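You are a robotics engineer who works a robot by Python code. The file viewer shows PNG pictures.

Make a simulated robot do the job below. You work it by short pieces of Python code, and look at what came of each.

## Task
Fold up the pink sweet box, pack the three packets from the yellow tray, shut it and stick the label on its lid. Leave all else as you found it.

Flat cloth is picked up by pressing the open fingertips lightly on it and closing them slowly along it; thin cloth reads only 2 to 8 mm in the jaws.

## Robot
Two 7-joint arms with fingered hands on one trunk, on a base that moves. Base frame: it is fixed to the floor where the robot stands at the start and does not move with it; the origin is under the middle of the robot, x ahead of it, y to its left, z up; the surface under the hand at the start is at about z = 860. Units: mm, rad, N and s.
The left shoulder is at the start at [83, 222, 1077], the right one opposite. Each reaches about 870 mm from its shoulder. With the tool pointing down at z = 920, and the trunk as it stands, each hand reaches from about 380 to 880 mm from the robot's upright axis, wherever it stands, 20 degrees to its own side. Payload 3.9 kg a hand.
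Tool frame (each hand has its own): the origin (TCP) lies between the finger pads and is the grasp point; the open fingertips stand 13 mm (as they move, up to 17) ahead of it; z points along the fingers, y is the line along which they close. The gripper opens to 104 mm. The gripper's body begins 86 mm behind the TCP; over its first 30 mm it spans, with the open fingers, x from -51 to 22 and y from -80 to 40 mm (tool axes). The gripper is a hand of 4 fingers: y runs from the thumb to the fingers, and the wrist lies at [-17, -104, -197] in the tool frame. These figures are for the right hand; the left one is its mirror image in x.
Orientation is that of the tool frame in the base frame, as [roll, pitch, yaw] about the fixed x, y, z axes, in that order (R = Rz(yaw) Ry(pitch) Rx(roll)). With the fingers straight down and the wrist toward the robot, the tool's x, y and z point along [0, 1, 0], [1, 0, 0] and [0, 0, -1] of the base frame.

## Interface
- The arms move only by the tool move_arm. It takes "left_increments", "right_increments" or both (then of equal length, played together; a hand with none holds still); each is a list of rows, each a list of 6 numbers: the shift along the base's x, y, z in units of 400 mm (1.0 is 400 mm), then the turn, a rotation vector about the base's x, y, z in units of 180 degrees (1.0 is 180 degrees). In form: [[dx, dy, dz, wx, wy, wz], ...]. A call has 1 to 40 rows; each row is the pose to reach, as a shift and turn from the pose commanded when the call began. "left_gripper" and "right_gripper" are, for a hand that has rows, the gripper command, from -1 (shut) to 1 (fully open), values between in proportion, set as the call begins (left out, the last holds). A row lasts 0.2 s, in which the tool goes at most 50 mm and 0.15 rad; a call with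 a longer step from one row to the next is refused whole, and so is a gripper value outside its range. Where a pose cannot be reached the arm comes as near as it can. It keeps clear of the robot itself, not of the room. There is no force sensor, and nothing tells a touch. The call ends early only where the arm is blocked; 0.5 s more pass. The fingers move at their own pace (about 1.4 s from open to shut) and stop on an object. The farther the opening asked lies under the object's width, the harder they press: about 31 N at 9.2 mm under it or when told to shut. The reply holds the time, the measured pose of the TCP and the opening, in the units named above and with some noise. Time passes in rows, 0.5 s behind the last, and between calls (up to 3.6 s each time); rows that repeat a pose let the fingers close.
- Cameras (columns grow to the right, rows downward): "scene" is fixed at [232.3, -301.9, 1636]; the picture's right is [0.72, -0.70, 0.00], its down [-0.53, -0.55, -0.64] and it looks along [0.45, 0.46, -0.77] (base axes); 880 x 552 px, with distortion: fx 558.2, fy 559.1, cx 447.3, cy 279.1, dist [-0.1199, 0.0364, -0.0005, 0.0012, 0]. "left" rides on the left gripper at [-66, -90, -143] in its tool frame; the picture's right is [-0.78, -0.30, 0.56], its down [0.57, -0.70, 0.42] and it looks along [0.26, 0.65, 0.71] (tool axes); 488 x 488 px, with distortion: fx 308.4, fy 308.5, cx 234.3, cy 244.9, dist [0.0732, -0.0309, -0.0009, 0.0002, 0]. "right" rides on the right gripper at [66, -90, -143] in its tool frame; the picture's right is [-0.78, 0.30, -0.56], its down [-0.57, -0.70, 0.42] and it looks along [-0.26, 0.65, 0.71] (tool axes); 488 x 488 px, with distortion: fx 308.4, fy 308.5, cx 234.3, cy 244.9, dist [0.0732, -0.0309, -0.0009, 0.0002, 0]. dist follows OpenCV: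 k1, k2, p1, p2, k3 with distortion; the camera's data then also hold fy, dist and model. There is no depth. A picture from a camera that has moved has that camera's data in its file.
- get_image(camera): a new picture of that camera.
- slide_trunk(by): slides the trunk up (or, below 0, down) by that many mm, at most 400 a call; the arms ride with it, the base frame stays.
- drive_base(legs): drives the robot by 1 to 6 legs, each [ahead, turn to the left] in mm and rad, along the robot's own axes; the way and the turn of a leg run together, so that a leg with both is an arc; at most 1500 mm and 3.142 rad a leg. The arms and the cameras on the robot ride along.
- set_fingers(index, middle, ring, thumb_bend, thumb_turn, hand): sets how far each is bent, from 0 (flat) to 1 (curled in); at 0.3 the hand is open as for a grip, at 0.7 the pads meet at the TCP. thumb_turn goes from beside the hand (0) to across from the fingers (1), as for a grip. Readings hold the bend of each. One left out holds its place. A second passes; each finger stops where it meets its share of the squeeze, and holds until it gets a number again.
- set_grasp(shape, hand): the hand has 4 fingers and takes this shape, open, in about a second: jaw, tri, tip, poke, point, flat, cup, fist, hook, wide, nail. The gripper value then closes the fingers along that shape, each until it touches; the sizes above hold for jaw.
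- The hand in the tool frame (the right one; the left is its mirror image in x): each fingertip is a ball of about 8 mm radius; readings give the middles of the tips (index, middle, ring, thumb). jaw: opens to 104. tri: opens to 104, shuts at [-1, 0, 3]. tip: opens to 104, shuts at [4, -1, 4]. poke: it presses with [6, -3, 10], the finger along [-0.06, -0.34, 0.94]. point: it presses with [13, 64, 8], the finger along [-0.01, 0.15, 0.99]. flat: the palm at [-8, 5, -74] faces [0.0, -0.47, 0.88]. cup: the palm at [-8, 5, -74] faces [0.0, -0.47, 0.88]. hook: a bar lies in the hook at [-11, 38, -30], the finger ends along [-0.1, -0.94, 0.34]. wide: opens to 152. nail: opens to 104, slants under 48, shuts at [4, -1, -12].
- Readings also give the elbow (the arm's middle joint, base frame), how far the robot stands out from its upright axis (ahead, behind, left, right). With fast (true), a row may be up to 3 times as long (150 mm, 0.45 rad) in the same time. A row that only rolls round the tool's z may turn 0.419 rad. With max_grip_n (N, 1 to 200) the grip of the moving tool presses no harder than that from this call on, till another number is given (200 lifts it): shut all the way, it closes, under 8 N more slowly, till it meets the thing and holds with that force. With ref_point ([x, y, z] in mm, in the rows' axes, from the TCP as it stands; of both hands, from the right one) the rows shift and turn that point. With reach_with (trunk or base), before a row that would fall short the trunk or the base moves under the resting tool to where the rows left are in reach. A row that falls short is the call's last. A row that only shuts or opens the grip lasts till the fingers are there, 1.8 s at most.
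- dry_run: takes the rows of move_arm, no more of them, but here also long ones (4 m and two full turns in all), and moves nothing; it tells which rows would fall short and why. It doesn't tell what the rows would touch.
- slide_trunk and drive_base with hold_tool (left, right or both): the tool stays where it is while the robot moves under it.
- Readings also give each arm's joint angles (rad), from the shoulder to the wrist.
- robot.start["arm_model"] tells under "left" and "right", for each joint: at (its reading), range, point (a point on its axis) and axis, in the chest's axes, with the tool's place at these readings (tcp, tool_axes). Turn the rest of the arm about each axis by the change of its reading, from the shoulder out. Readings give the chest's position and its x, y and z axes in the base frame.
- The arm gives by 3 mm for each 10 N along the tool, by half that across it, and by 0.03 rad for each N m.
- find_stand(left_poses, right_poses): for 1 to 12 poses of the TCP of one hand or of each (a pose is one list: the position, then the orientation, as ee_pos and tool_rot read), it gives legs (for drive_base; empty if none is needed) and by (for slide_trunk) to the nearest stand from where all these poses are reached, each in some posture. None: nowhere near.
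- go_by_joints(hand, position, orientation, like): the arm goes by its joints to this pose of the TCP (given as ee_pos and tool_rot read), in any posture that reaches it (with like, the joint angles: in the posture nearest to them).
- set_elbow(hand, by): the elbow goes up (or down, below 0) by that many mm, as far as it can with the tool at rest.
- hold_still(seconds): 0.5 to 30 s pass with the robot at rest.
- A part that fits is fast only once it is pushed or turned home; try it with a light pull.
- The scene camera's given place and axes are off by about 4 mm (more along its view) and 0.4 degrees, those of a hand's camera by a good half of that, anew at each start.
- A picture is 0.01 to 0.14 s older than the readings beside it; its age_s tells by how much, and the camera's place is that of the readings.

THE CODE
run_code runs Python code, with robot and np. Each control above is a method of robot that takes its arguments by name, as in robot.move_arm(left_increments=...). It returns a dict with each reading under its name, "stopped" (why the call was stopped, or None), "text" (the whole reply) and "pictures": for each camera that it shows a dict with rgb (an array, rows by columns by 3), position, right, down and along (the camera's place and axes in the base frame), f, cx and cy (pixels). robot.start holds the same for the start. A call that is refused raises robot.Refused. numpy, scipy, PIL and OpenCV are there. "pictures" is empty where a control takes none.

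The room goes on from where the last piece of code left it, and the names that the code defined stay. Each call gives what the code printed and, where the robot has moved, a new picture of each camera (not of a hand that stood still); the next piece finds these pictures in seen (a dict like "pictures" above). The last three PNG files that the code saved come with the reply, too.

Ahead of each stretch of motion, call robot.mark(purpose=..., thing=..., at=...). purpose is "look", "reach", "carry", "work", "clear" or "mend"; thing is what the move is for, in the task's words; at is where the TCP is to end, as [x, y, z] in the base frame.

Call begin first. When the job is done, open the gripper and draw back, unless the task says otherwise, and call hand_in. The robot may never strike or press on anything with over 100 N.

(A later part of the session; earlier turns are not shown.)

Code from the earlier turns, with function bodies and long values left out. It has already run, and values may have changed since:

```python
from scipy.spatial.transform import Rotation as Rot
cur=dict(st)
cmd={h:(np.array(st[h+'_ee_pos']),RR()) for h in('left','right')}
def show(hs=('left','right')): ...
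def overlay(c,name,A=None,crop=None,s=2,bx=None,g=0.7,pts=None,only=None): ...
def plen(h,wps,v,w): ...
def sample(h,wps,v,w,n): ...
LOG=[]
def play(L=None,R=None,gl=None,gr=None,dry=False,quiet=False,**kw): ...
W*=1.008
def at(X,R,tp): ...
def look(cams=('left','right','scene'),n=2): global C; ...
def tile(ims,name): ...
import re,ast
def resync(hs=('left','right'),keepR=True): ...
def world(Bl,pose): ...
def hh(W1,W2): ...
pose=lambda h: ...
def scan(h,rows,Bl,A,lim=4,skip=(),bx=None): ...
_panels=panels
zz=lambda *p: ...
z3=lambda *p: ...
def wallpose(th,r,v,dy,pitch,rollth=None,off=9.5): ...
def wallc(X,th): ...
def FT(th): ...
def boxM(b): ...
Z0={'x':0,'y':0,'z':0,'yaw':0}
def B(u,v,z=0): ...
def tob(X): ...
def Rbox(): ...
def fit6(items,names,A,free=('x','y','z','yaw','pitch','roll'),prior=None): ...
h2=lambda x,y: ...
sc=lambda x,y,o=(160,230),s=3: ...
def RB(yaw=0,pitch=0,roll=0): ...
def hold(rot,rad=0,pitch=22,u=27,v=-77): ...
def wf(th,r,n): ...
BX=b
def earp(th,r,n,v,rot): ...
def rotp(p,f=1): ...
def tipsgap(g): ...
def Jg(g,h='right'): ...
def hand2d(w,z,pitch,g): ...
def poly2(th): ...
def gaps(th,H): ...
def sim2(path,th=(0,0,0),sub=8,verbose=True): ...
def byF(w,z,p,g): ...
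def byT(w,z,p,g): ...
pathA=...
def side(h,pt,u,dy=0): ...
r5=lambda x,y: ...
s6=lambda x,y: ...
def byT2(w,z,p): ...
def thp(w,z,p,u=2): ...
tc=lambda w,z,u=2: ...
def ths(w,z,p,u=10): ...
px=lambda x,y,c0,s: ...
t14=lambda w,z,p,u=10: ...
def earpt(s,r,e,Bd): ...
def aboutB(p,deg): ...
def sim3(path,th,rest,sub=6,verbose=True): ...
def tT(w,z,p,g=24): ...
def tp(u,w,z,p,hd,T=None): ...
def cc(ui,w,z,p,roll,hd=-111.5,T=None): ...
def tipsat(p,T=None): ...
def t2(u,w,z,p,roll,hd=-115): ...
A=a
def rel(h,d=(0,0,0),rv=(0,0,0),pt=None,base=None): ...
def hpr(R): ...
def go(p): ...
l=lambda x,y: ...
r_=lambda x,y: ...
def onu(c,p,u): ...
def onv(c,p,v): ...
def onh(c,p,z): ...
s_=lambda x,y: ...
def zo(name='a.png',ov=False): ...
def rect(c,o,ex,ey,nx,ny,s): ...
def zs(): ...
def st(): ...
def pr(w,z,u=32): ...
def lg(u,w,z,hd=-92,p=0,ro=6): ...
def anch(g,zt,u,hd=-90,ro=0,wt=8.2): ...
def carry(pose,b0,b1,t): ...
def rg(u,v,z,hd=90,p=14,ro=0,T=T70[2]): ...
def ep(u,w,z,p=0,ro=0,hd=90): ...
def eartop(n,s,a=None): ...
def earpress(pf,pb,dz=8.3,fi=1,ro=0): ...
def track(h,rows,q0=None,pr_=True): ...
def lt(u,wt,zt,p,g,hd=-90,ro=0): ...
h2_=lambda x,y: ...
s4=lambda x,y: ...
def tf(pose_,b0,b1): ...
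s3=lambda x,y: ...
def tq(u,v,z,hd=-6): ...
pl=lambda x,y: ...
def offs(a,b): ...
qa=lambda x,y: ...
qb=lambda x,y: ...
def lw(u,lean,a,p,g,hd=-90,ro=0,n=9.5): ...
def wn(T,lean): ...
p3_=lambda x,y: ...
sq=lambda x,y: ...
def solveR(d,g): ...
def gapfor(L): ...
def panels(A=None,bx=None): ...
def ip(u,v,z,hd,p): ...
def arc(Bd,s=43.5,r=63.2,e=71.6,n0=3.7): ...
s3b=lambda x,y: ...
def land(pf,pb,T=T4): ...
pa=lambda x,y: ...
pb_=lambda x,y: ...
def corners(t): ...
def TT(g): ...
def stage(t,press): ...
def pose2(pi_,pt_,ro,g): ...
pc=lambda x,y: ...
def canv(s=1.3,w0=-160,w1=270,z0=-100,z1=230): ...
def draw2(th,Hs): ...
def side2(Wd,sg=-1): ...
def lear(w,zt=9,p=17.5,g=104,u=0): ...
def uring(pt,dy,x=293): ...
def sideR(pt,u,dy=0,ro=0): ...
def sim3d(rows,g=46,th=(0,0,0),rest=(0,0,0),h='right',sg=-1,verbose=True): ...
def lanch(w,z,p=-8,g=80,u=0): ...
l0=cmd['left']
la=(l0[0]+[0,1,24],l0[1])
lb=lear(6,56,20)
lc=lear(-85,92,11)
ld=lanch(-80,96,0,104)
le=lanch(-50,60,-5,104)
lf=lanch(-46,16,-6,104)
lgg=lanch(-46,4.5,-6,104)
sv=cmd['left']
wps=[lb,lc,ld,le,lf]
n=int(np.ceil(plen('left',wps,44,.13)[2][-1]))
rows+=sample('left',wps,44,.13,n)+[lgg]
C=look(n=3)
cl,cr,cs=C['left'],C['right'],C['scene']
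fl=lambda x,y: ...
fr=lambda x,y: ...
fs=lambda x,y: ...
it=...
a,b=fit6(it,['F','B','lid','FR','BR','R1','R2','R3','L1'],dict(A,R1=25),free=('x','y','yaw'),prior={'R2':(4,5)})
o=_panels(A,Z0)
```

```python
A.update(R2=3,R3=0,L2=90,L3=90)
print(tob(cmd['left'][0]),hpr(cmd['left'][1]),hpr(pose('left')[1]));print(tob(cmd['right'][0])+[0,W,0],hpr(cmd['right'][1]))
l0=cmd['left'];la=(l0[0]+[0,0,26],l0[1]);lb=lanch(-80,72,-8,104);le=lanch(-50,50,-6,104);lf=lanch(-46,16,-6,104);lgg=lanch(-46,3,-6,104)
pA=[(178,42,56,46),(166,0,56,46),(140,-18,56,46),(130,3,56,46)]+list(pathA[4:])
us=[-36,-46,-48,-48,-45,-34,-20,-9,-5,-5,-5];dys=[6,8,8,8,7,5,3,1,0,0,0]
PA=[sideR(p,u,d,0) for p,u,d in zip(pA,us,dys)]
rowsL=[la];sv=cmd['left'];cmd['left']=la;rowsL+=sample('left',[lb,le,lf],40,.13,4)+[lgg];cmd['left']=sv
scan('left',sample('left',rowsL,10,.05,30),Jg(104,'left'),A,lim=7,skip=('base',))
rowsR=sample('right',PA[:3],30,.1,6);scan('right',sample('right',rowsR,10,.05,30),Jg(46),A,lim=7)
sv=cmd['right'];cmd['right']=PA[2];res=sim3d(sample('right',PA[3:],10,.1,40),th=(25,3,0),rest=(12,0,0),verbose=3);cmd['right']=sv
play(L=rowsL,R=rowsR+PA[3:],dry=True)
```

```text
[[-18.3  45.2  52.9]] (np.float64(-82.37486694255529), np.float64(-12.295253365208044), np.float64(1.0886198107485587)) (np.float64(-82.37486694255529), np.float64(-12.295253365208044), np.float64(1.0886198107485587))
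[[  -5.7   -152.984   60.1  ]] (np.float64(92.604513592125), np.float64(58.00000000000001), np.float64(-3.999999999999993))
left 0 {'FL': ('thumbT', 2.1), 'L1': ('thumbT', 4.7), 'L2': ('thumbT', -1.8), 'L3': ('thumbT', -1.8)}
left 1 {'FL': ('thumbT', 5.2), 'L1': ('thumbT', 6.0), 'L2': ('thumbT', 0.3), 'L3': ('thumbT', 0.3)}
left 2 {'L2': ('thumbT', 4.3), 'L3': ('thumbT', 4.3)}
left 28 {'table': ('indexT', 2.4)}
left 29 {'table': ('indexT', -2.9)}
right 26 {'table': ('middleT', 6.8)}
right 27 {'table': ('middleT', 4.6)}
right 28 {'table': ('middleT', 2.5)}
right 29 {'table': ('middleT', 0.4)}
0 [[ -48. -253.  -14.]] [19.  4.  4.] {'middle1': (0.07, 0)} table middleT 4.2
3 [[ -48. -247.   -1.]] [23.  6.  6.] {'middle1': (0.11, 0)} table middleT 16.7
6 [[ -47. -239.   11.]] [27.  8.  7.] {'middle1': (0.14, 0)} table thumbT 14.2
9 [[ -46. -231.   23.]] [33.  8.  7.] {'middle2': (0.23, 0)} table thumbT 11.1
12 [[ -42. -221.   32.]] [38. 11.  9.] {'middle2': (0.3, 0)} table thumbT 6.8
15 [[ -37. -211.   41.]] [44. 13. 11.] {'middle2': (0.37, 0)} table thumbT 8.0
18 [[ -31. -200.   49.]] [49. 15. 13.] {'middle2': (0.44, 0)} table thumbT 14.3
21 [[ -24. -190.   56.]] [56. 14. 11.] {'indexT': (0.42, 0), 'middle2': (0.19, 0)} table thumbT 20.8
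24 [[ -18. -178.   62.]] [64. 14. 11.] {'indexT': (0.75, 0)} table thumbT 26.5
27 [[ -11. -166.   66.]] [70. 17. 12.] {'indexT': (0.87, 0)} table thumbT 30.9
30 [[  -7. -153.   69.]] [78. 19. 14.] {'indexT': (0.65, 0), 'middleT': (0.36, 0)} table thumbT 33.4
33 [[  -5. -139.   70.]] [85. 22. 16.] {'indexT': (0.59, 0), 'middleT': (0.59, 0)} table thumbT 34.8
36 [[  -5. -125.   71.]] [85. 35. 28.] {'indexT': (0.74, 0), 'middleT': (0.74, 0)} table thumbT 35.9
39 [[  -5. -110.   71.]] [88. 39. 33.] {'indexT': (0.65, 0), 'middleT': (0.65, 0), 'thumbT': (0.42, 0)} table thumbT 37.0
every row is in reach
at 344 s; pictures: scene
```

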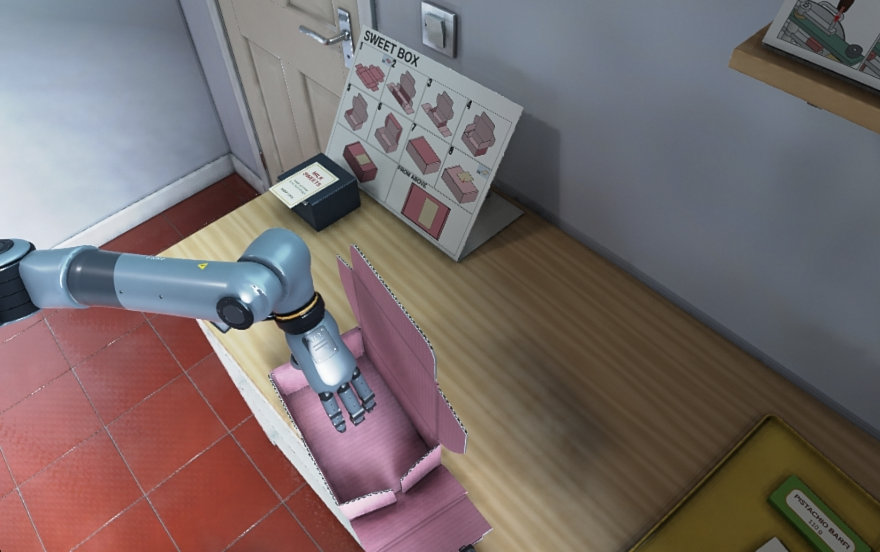

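```python
resync(('right',))
pA[2]=(142,-9,56,46);PA=[sideR(p,u,d,0) for p,u,d in zip(pA,us,dys)]
la=(l0[0]+[0,0,30],l0[1]);lb=lanch(-75,76,-9,104)
rowsL=[la];sv=cmd['left'];cmd['left']=la;rowsL+=sample('left',[lb,le,lf],40,.13,4)+[lgg];cmd['left']=sv
scan('left',sample('left',rowsL,10,.05,30),Jg(104,'left'),A,lim=7,skip=('base',))
rowsR=sample('right',PA[:3],30,.1,6);scan('right',sample('right',rowsR,10,.05,30),Jg(46),A,lim=7)
robot.mark(purpose='mend',thing='right side wall of the sweet box',at=[float(x) for x in PA[2][0]])
play(L=rowsL,R=rowsR);st()
C=look(n=3)
tile([overlay(C['left'],None,A,s=2),overlay(C['right'],None,A,s=2)],'a.png');overlay(C['scene'],'b.png',A,crop=(250,230,520,552),s=4)
```

```text
resync right [ 326.8 -216.   923.9] [323.7, -216.1, 925.7]
left 0 {'FL': ('thumbT', 2.2), 'L1': ('thumbT', 4.7), 'L2': ('thumbT', -1.8), 'L3': ('thumbT', -1.8)}
left 1 {'FL': ('thumbT', 5.5), 'L1': ('thumbT', 6.3), 'L2': ('thumbT', 0.7), 'L3': ('thumbT', 0.7)}
left 2 {'L2': ('thumbT', 5.0), 'L3': ('thumbT', 5.0)}
left 28 {'table': ('indexT', 2.7)}
left 29 {'table': ('indexT', -2.9)}
t 346.7 stopped None chest [-178.5, -0.7, 1223.8]
left [396.1, 175.1, 877.0] err [ 0.8 -0.4  1.9] [-0.065  0.011 -0.012] gap 98.2 jaw q [0.81, 0.86, -0.79, 1.47, 1.72, -1.35, -1.21]
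    tips [[-12.3, 57.0, 3.8], [10.3, 57.1, 3.9], [35.1, 58.0, 0.5], [0.3, -58.2, 1.7]] bend [0.32, 0.32, 0.32, 0.32, 0.98]
    base [[372.9, 121.8, 871.0], [395.1, 117.3, 870.9], [419.2, 111.4, 874.3], [407.8, 232.1, 877.5]]
right [285.5, -198.0, 854.0] err [-2.5 -1.2  0.6] [-0.     0.002  0.   ] gap 45.5 jaw q [0.09, 1.01, -0.78, 1.4, -0.11, 1.11, 0.79]
    tips [[10.5, 31.0, 3.9], [-11.4, 30.1, 3.9], [-32.2, 32.3, 0.6], [-0.3, -31.7, 3.5]] bend [0.52, 0.53, 0.52, 0.53, 1.0]
    base [[282.2, -175.2, 877.5], [302.8, -182.6, 876.7], [322.0, -190.7, 880.4], [281.0, -212.1, 825.8]]
L [[-23.1, -44.1, 8.6], [-0.5, -44.4, 8.5], [24.3, -45.8, 11.9], [-9.2, 70.8, 15.1]] 
R [[-57.7, -352.6, 15.1], [-36.1, -356.2, 14.3], [-15.7, -360.6, 18.0], [-52.0, -389.2, -36.6]]
at 347 s; pictures: scene, right, left, a.png, b.png
```

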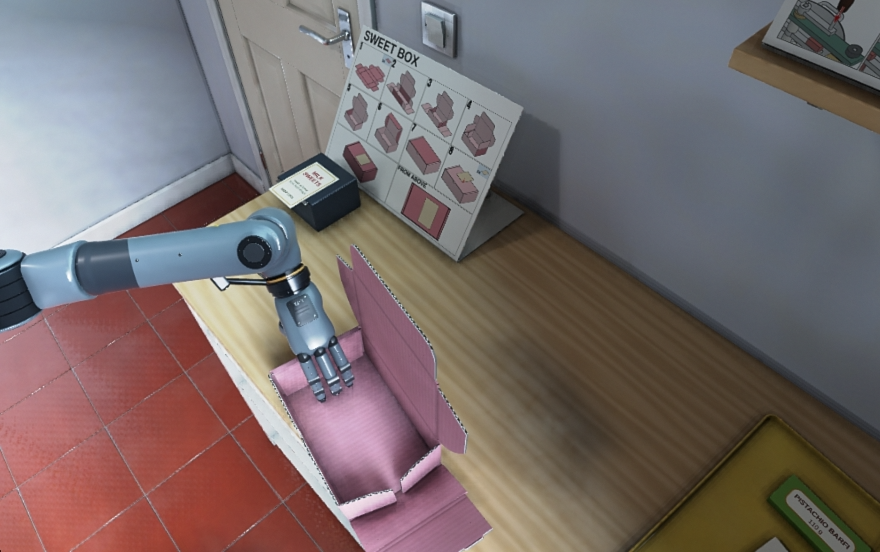

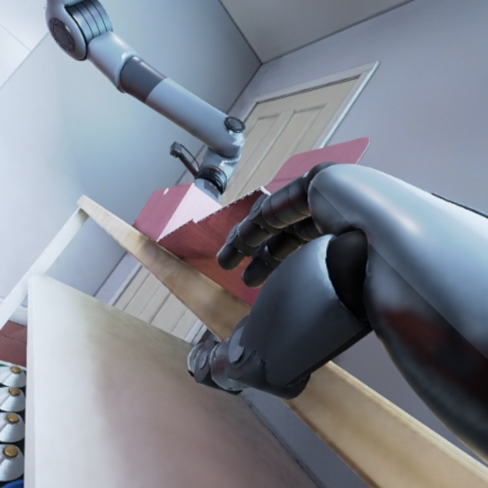

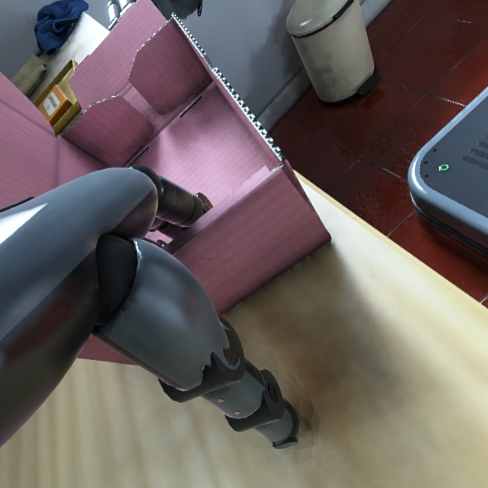

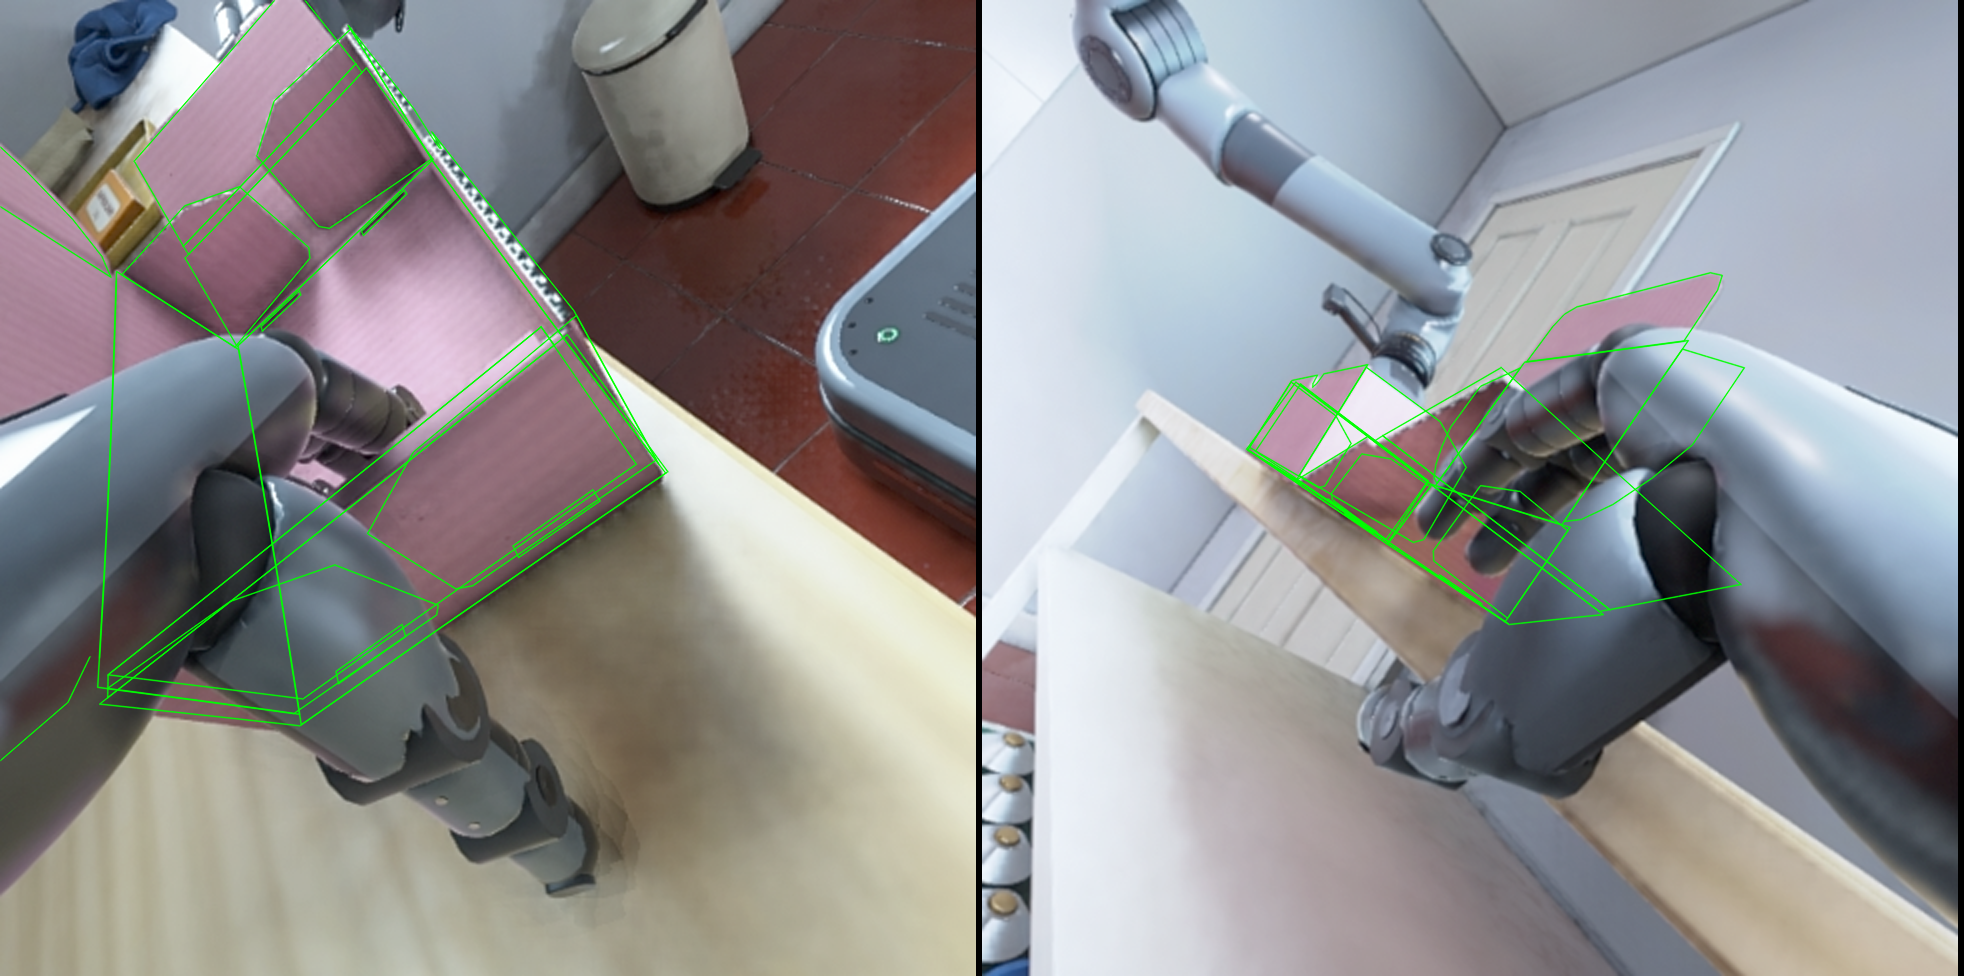

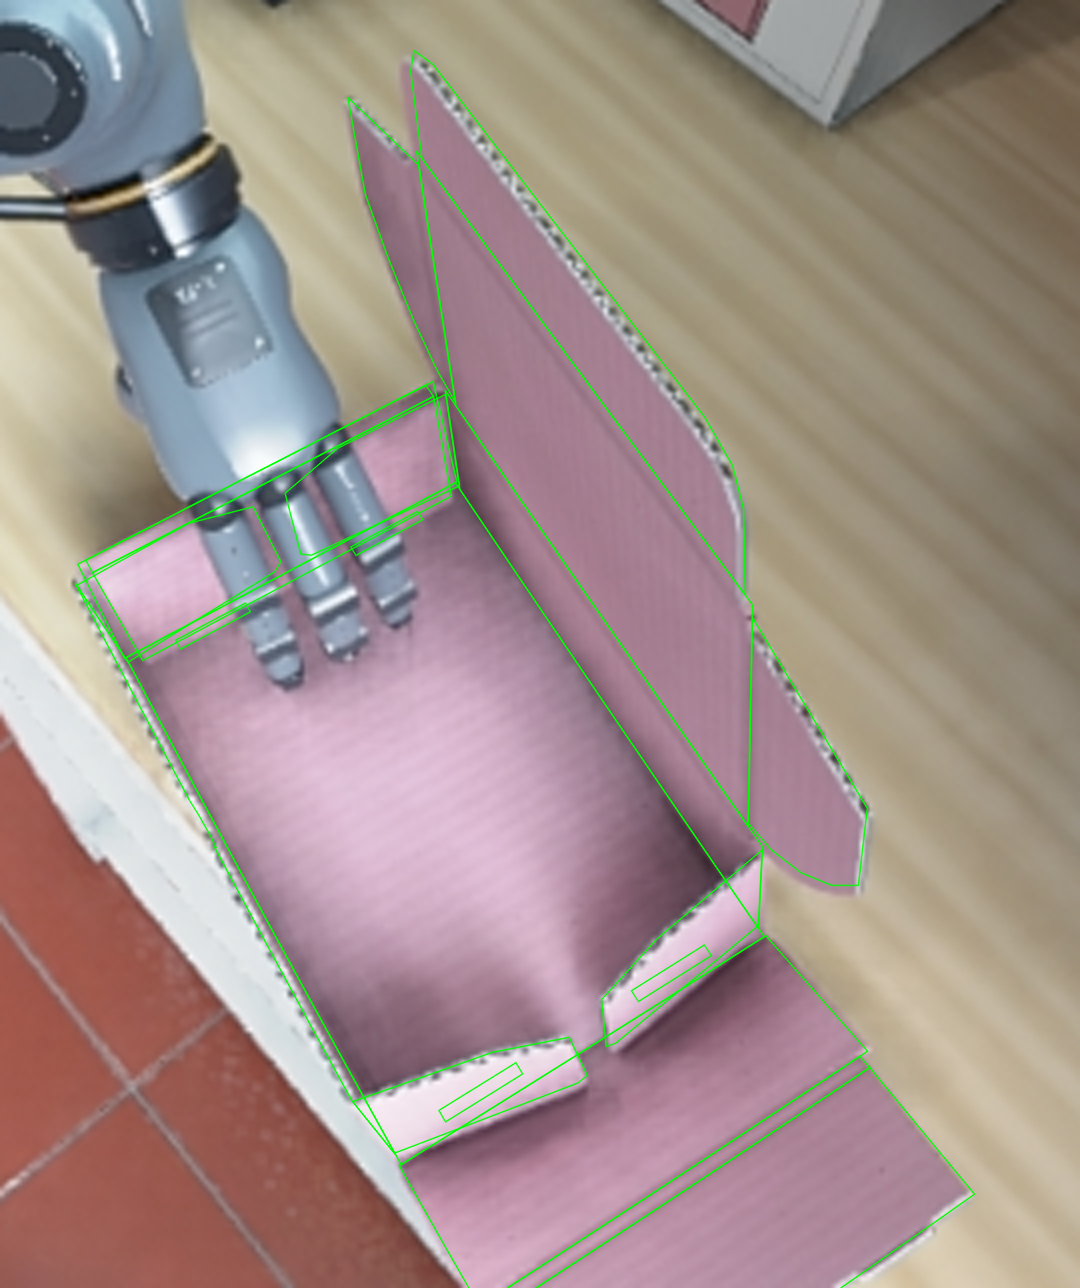

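```python
def cmdpose(h):
    t=robot.dry_run(**{h+'_increments':[[0]*6]})['text'];T=np.array(ast.literal_eval(re.search(r'\(base frame\): (\[\[.*\]\])',t).group(1)))
    Q=np.array(cur[h+'_fingertips']);r,rs=Rot.align_vectors(T-T.mean(0),Q-Q.mean(0));Rm=r.as_matrix();return T.mean(0)-Rm@Q.mean(0),Rm,rs,t
for h in ('left','right'):
    p,Rm,rs,t=cmdpose(h);print(t);print(h,p.round(1),cmd[h][0].round(1),np.round(hpr(Rm),1),np.round(hpr(cmd[h][1]),1),np.round(hpr(pose(h)[1]),1),rs)
```

```text
every row is in reach
left fingertips at the last pose, as now bent (base frame): [[373.0, 123.0, 867.0], [395.0, 118.0, 867.0], [419.0, 112.0, 870.0], [407.0, 233.0, 875.0]]
left [395.7 175.9 873.7] [395.3 175.5 875.1] [-90.4  -2.9  -0.2] [-90.  -6.   0.] [-90.7  -2.2   0.1] 0.6755059888431821
every row is in reach
right fingertips at the last pose, as now bent (base frame): [[285.0, -174.0, 877.0], [305.0, -181.0, 876.0], [324.0, -190.0, 879.0], [283.0, -211.0, 825.0]]
right [ 287.6 -196.8  853.2] [ 288.  -196.8  853.4] [81.5 55.8  0.5] [82. 56.  0.] [82.  56.   0.1] 0.940037864633341
at 347 s; pictures: scene
```

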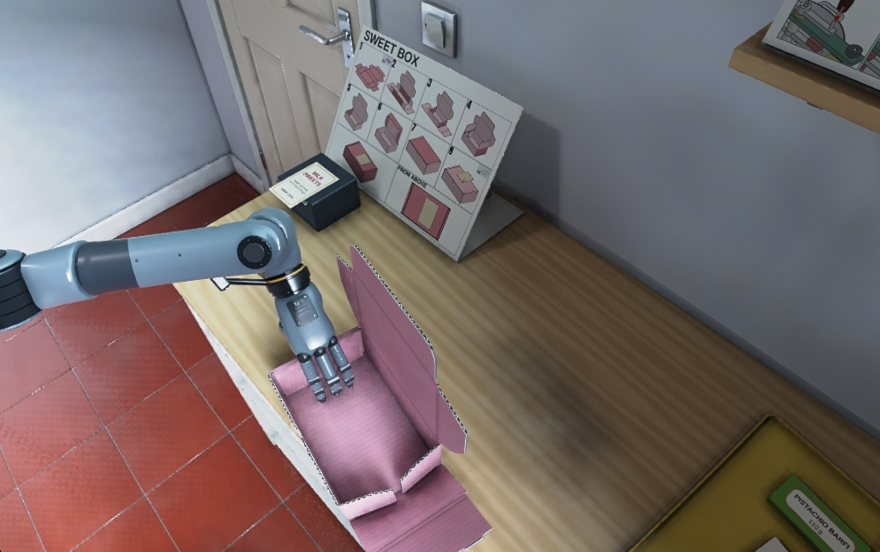

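```python
p,Rm,_,_=cmdpose('left');cmd['left']=(p,Rm)
lp=(p+[0,0,-2],Rm)
wps=PA[3:];n=int(np.ceil(plen('right',wps,18,.1)[2][-1]));rows=sample('right',wps,18,.1,n);print(n)
robot.mark(purpose='work',thing='right side wall of the sweet box',at=[float(x) for x in PA[-1][0]])
play(L=[lp],R=rows);st()
C=look(n=3)
A.update(R1=88,R2=39,R3=33,FR=90,BR=90)
tile([overlay(C['left'],None,A,s=2),overlay(C['right'],None,A,s=2)],'a.png');overlay(C['scene'],'b.png',A,crop=(250,330,520,552),s=5)
```

```text
11
t 349.4 stopped None chest [-179.0, -0.4, 1223.8]
left [396.6, 175.1, 877.9] err [ 0.9 -0.8  6.2] [-0.017 -0.006 -0.007] gap 97.9 jaw q [0.81, 0.86, -0.79, 1.46, 1.72, -1.35, -1.22]
    tips [[-12.3, 57.0, 3.8], [11.4, 58.6, 2.8], [35.1, 58.0, 0.5], [0.3, -58.2, 1.7]] bend [0.32, 0.32, 0.32, 0.32, 0.98]
    base [[373.3, 121.8, 872.0], [396.2, 115.5, 873.1], [419.6, 111.4, 875.5], [408.4, 232.1, 878.3]]
right [357.3, -60.6, 935.0] err [-0.  -0.5  1.3] [ 0.005 -0.003  0.004] gap 46.5 jaw q [0.46, 0.87, -0.92, 1.43, -0.21, 0.92, 1.03]
    tips [[10.1, 32.3, 4.5], [-10.7, 29.3, 3.9], [-32.2, 32.3, 0.6], [-0.3, -31.7, 3.5]] bend [0.52, 0.54, 0.52, 0.53, 1.0]
    base [[351.3, -37.1, 959.0], [371.4, -43.0, 956.9], [392.3, -47.8, 961.3], [354.9, -75.6, 906.9]]
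L [[-22.7, -44.0, 9.6], [1.0, -45.9, 10.7], [24.7, -45.7, 13.1], [-8.5, 70.9, 15.9]] 
R [[-15.2, -204.2, 96.6], [5.7, -206.3, 94.5], [27.2, -207.2, 98.9], [-4.5, -241.4, 44.5]]
at 349 s; pictures: scene, right, a.png, b.png
```

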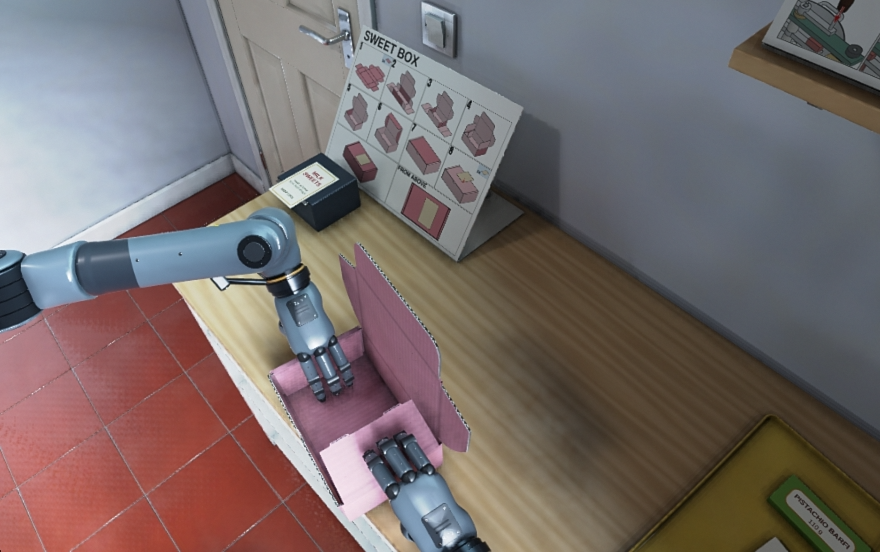

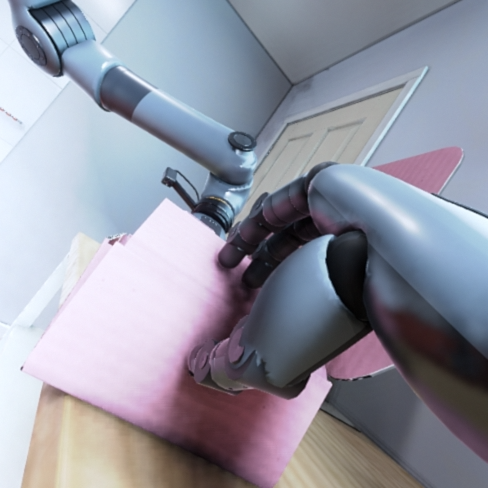

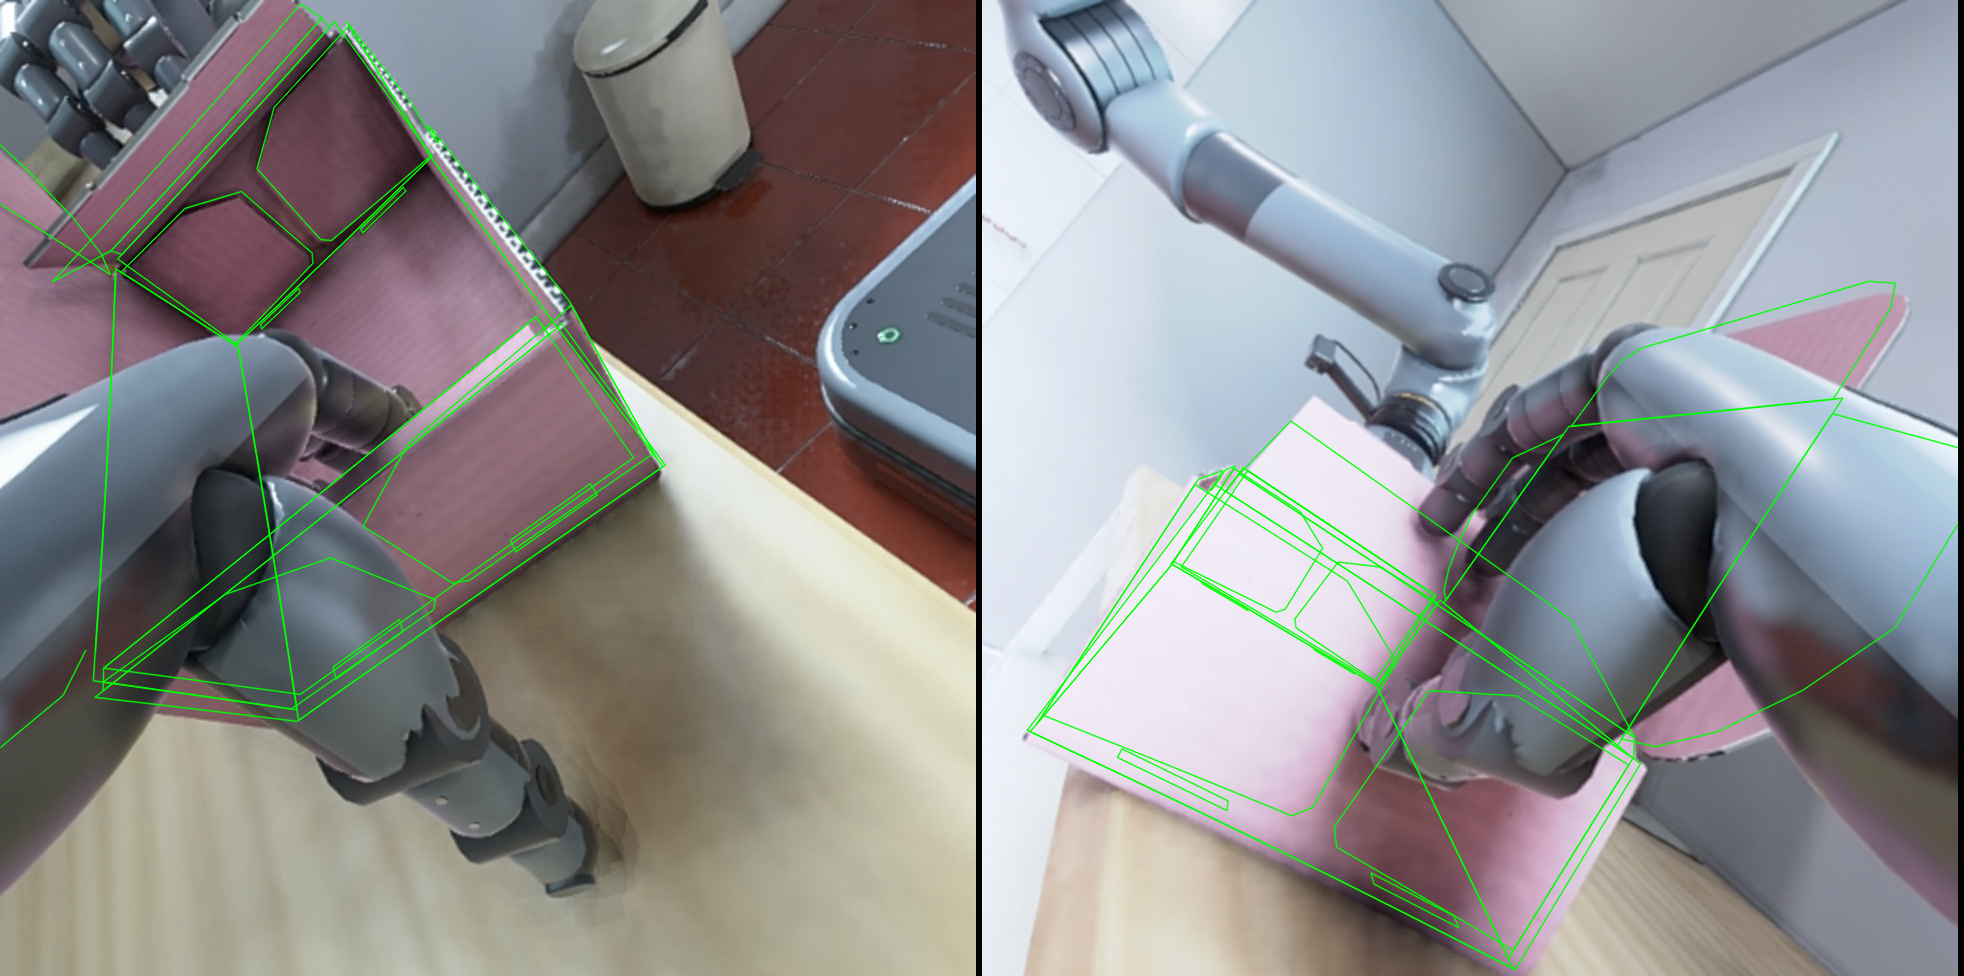

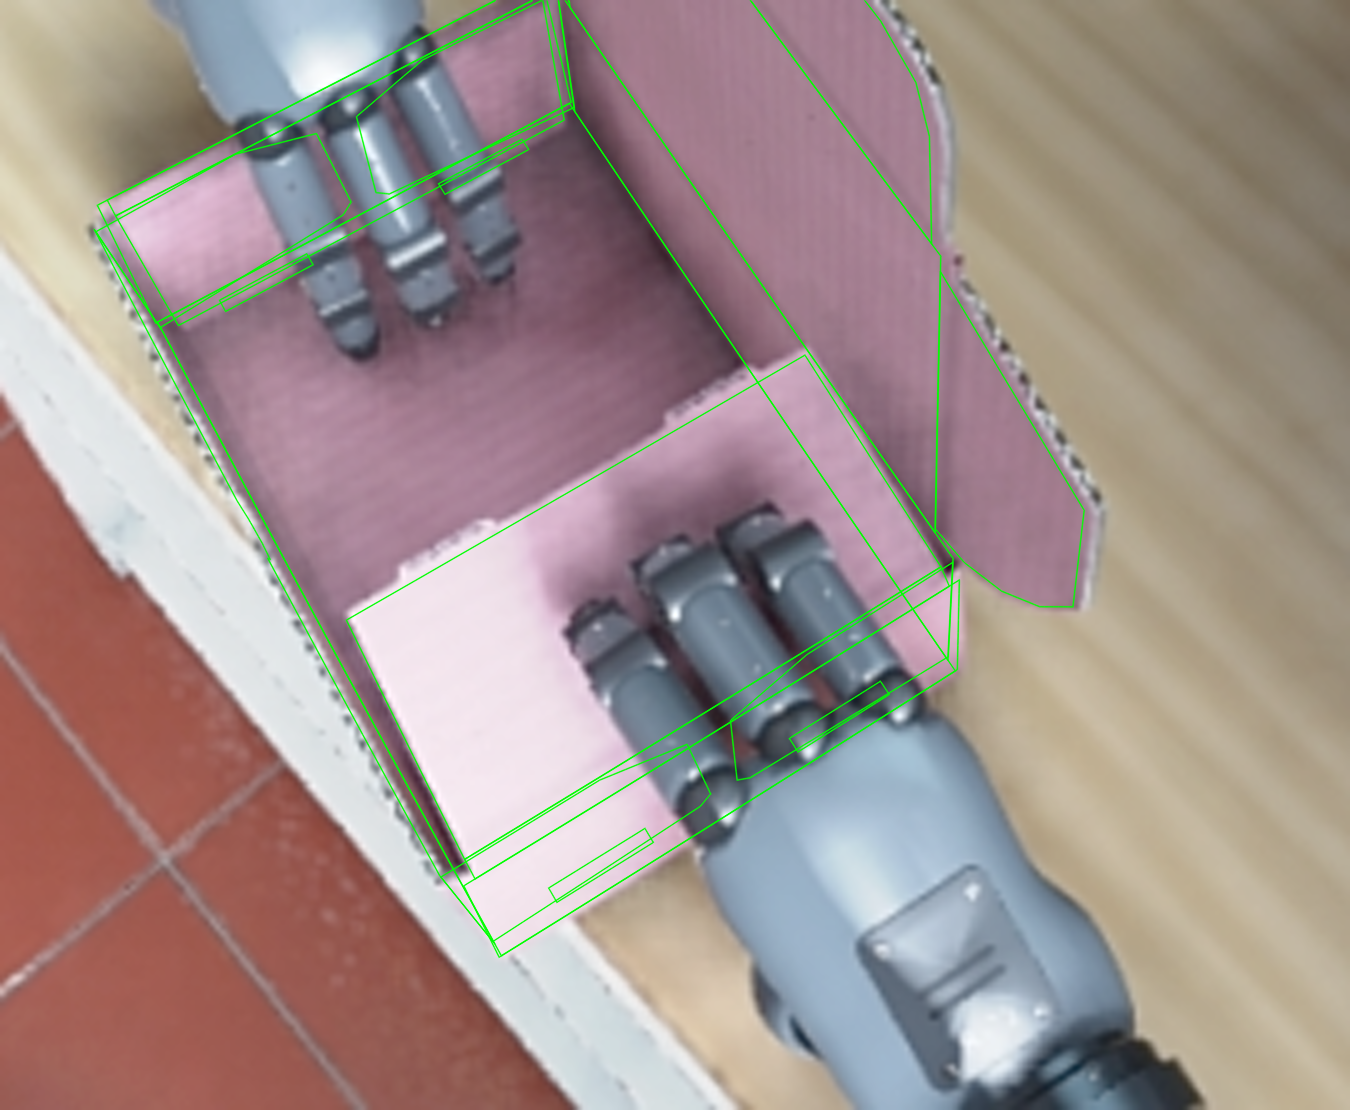

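```python
def rt(u,wt,zt,p,g,hd=90,ro=0): return at(B(u,-(W+wt),zt),RB(hd,p,ro),tipsgap(g)[3])
PB=[rt(-5,wt,zt,p,46) for wt,zt,p in [(9.6,44,48),(9.2,45,40),(9,45,32),(9,45,24),(9,45,16),(9,44,8),(9,42.5,1),(9,40,-6)]]
for p in PB:
    T=tob(tipsgap(46)@p[1].T+p[0]);print((-T[[1,3],1]-W).round(1),T[[1,3],2].round(1),'from hinge',np.hypot(-T[1,1]-W+6.5,T[1,2]-69).round(1),hh(world(Jg(46),p),world(Jg(104,'left'),cmd['left'])))
robot.mark(purpose='work',thing='right inner wall of the sweet box',at=[float(x) for x in PB[-1][0]])
play(R=PB);st()
C=look(n=3)
A.update(R1=90,R2=70,R3=67,lid=-1)
tile([overlay(C['left'],None,A,crop=(20,0,300,240),s=3.5),overlay(C['right'],None,A,s=2)],'a.png');overlay(C['scene'],'b.png',A,crop=(250,330,520,552),s=5)
```

```text
[-34.8   9.6] [90. 44.] from hinge 35.3 ('middleT', 'middle1', 132.2)
[-41.2   9.2] [84.3 45. ] from hinge 37.9 ('middleT', 'middle1', 124.5)
[-46.4   9. ] [76.9 45. ] from hinge 40.7 ('middle2', 'middle1', 116.2)
[-50.3   9. ] [68.9 45. ] from hinge 43.8 ('middle2', 'middle1', 107.3)
[-53.   9.] [60.4 45. ] from hinge 47.3 ('middle2', 'middle1', 100.0)
[-54.6   9. ] [50.6 44. ] from hinge 51.5 ('middle2', 'middle1', 94.3)
[-54.9   9. ] [41.3 42.5] from hinge 55.8 ('middle1', 'middle1', 89.7)
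[-54.3   9. ] [31.1 40. ] from hinge 61.0 ('middle1', 'middle1', 82.8)
t 351.5 stopped None chest [-178.1, 0.3, 1224.1]
right [359.9, -41.6, 902.8] err [-0.8  0.4  0.8] [-0.001 -0.002 -0.009] gap 47.3 jaw q [1.44, 0.92, -1.77, 1.48, -0.96, 0.65, 2.24]
    tips [[9.9, 30.6, 3.3], [-11.3, 31.0, 3.9], [-32.2, 32.3, 0.6], [-0.4, -32.9, 3.4]] bend [0.52, 0.52, 0.52, 0.52, 1.0]
    base [[356.0, -10.2, 896.3], [376.9, -13.9, 895.7], [397.7, -16.3, 898.9], [353.9, -74.1, 902.9]]
L [[-23.4, -43.6, 8.0], [0.5, -44.9, 7.6], [24.0, -45.2, 11.5], [-9.7, 71.3, 13.9]] 
R [[-15.5, -176.9, 33.9], [5.7, -176.7, 33.3], [26.6, -175.3, 36.5], [-5.7, -240.1, 40.5]]
at 351 s; pictures: scene, right, a.png, b.png
```

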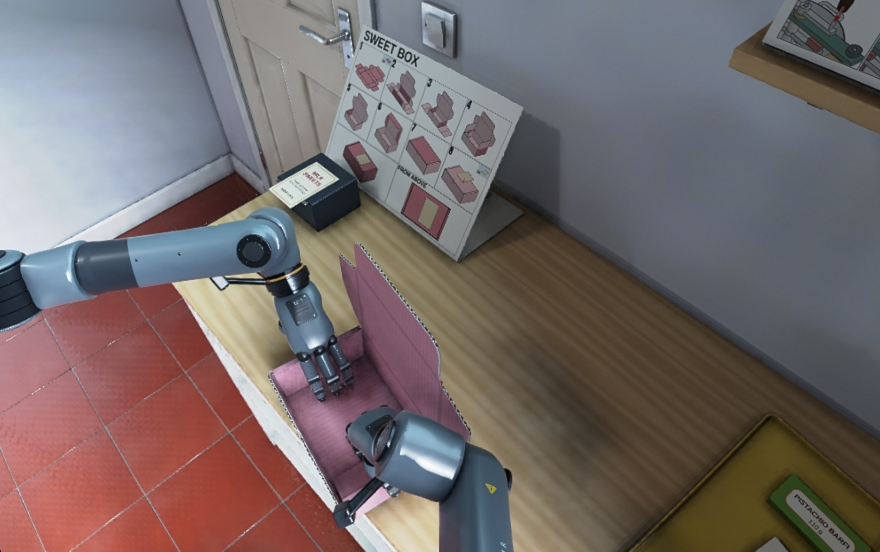

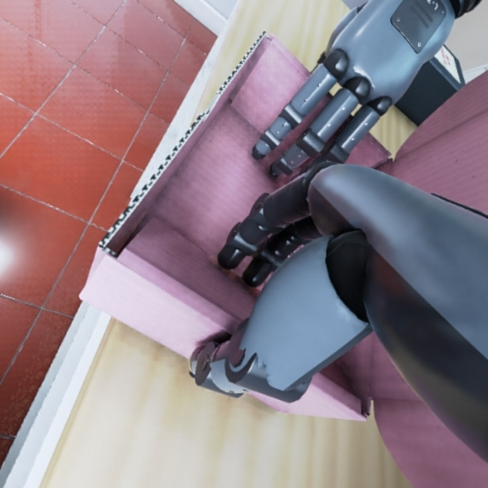

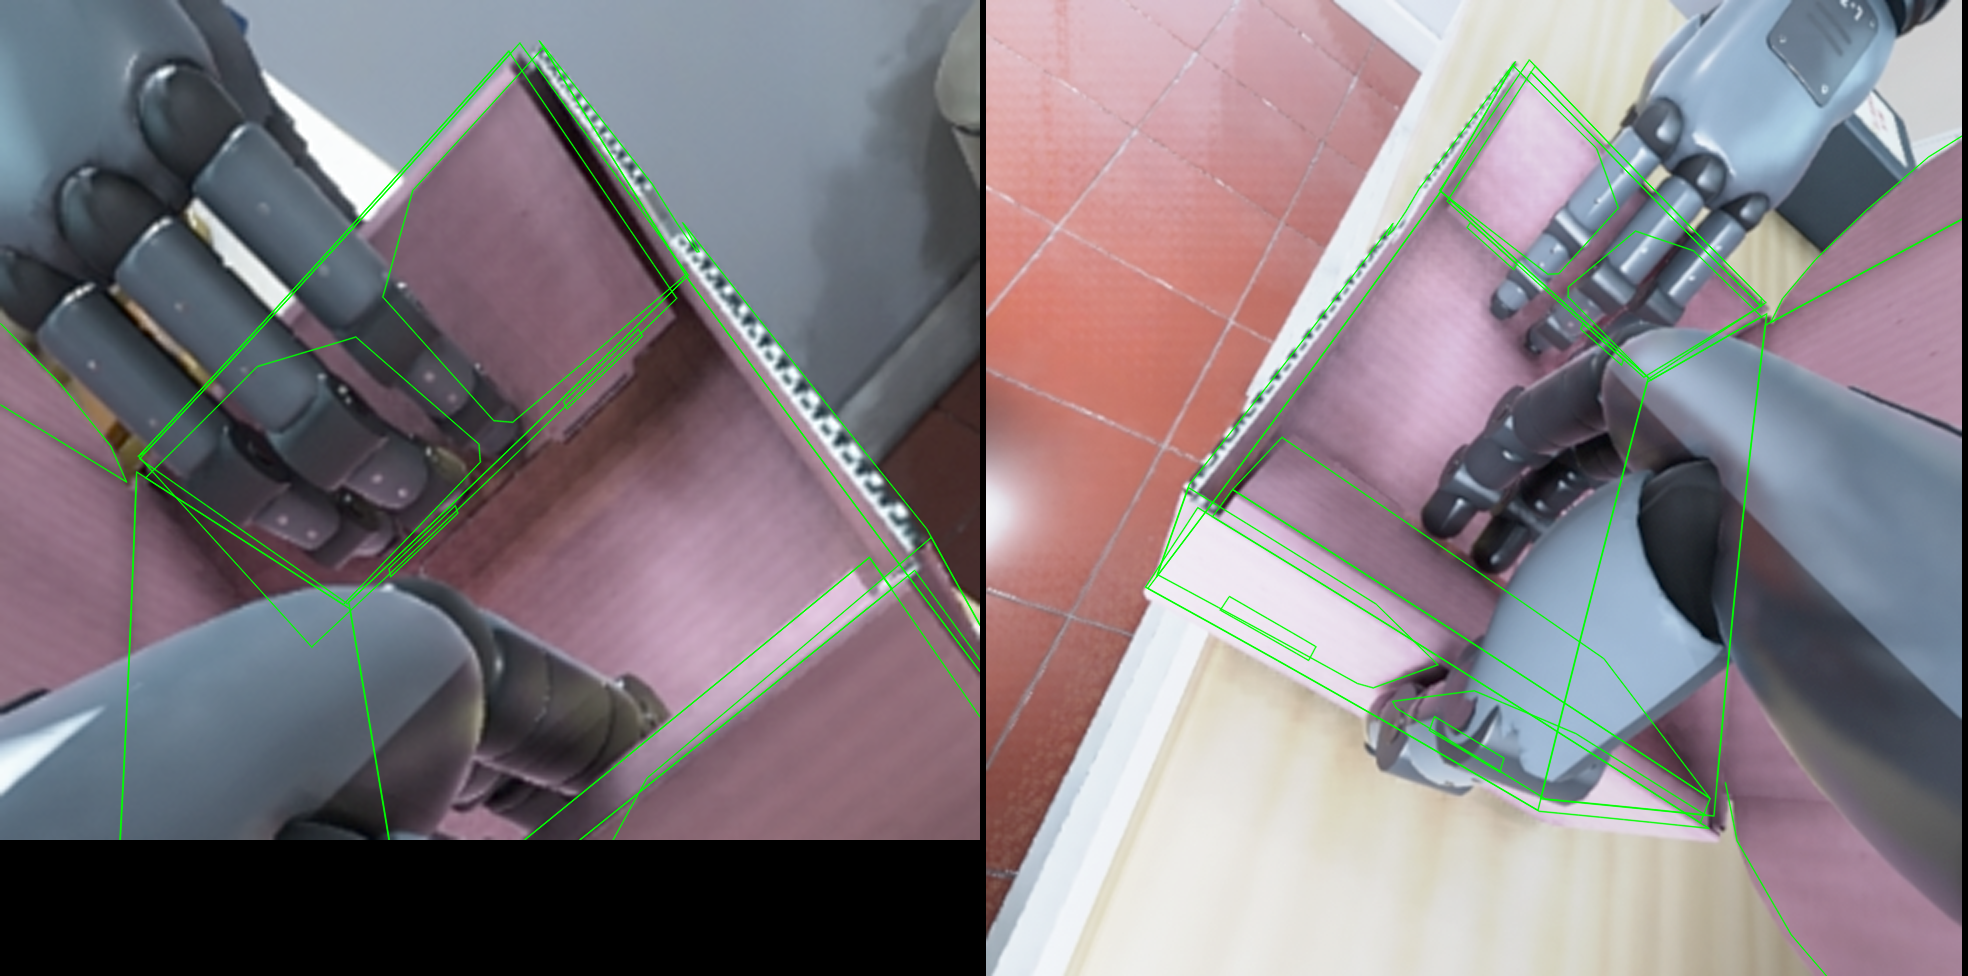

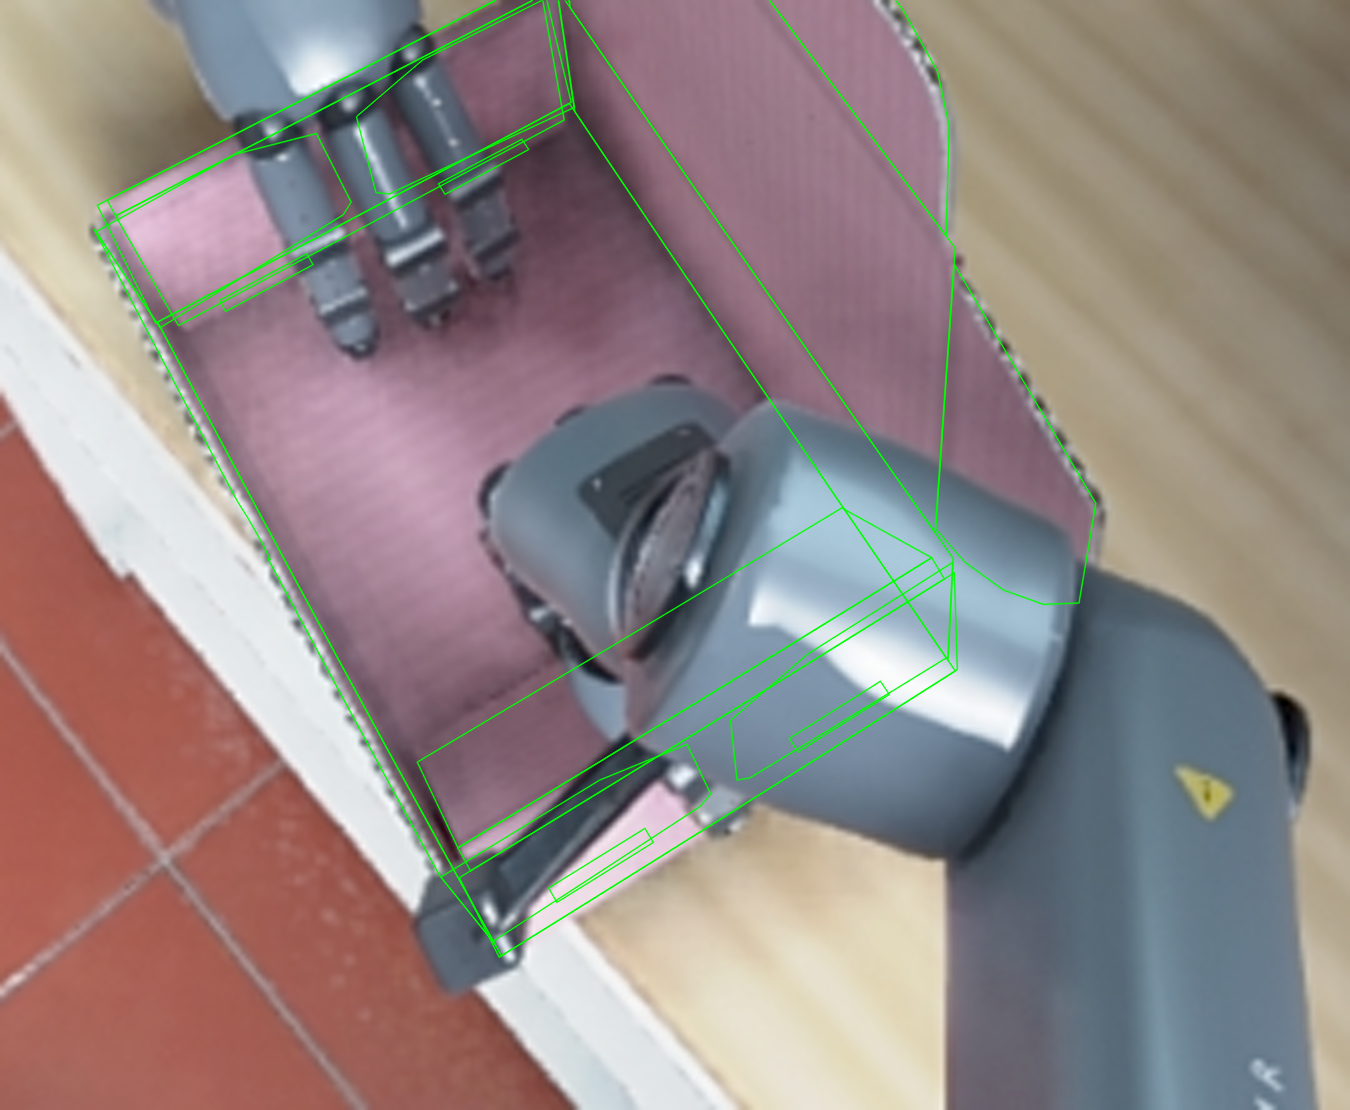

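```python
p1=rt(-5,9.8,36,-7,32);p2=rt(-5,10,33,-8,18);Rr=p2[1]
p3=(B(-5,-(W-3.2),34.0),Rr);p4=(B(-5,-(W-3.2),31.5),Rr)
robot.mark(purpose='work',thing='right inner wall of the sweet box',at=[float(x) for x in p4[0]])
play(R=[cmd['right'],p1],gr=33,quiet=True);st()
play(R=[p1,p2],gr=20,quiet=True);st()
C=look(('left','right'),n=2)
A.update(R2=84,R3=82)
tile([overlay(C['left'],None,A,crop=(20,0,300,240),s=3.5),overlay(C['right'],None,A,crop=(60,180,400,440),s=2.8)],'a.png');show(('right',))
```

```text
L [[-22.5, -43.9, 9.2], [0.7, -47.1, 9.0], [24.9, -45.5, 12.7], [-8.8, 71.0, 15.1]] 
R [[-15.1, -189.2, 29.4], [5.0, -187.1, 30.3], [25.7, -190.3, 33.8], [-6.4, -240.7, 37.7]]
L [[-21.9, -45.7, 9.3], [1.8, -46.7, 8.8], [25.5, -47.2, 12.8], [-8.2, 69.3, 15.2]] 
R [[-15.0, -206.2, 29.7], [4.1, -204.5, 30.1], [24.5, -202.3, 32.0], [-7.9, -241.0, 37.1]]
t 353.3 stopped None chest [-179.7, -0.3, 1223.7]
right [355.5, -57.0, 897.9] err [-2.4  0.   2. ] [-0.001 -0.002 -0.008] gap 28.6 jaw q [1.45, 0.94, -1.79, 1.5, -0.98, 0.67, 2.24]
    tips [[7.8, 17.4, 3.4], [-11.3, 19.2, 2.8], [-31.7, 21.2, 0.6], [0.4, -18.0, 0.9]] bend [0.63, 0.62, 0.6, 0.59, 1.0]
    base [[351.1, -39.1, 892.1], [370.2, -40.9, 892.5], [390.6, -42.5, 894.4], [351.7, -74.5, 899.5]]
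at 353 s; pictures: scene, right, a.png
```

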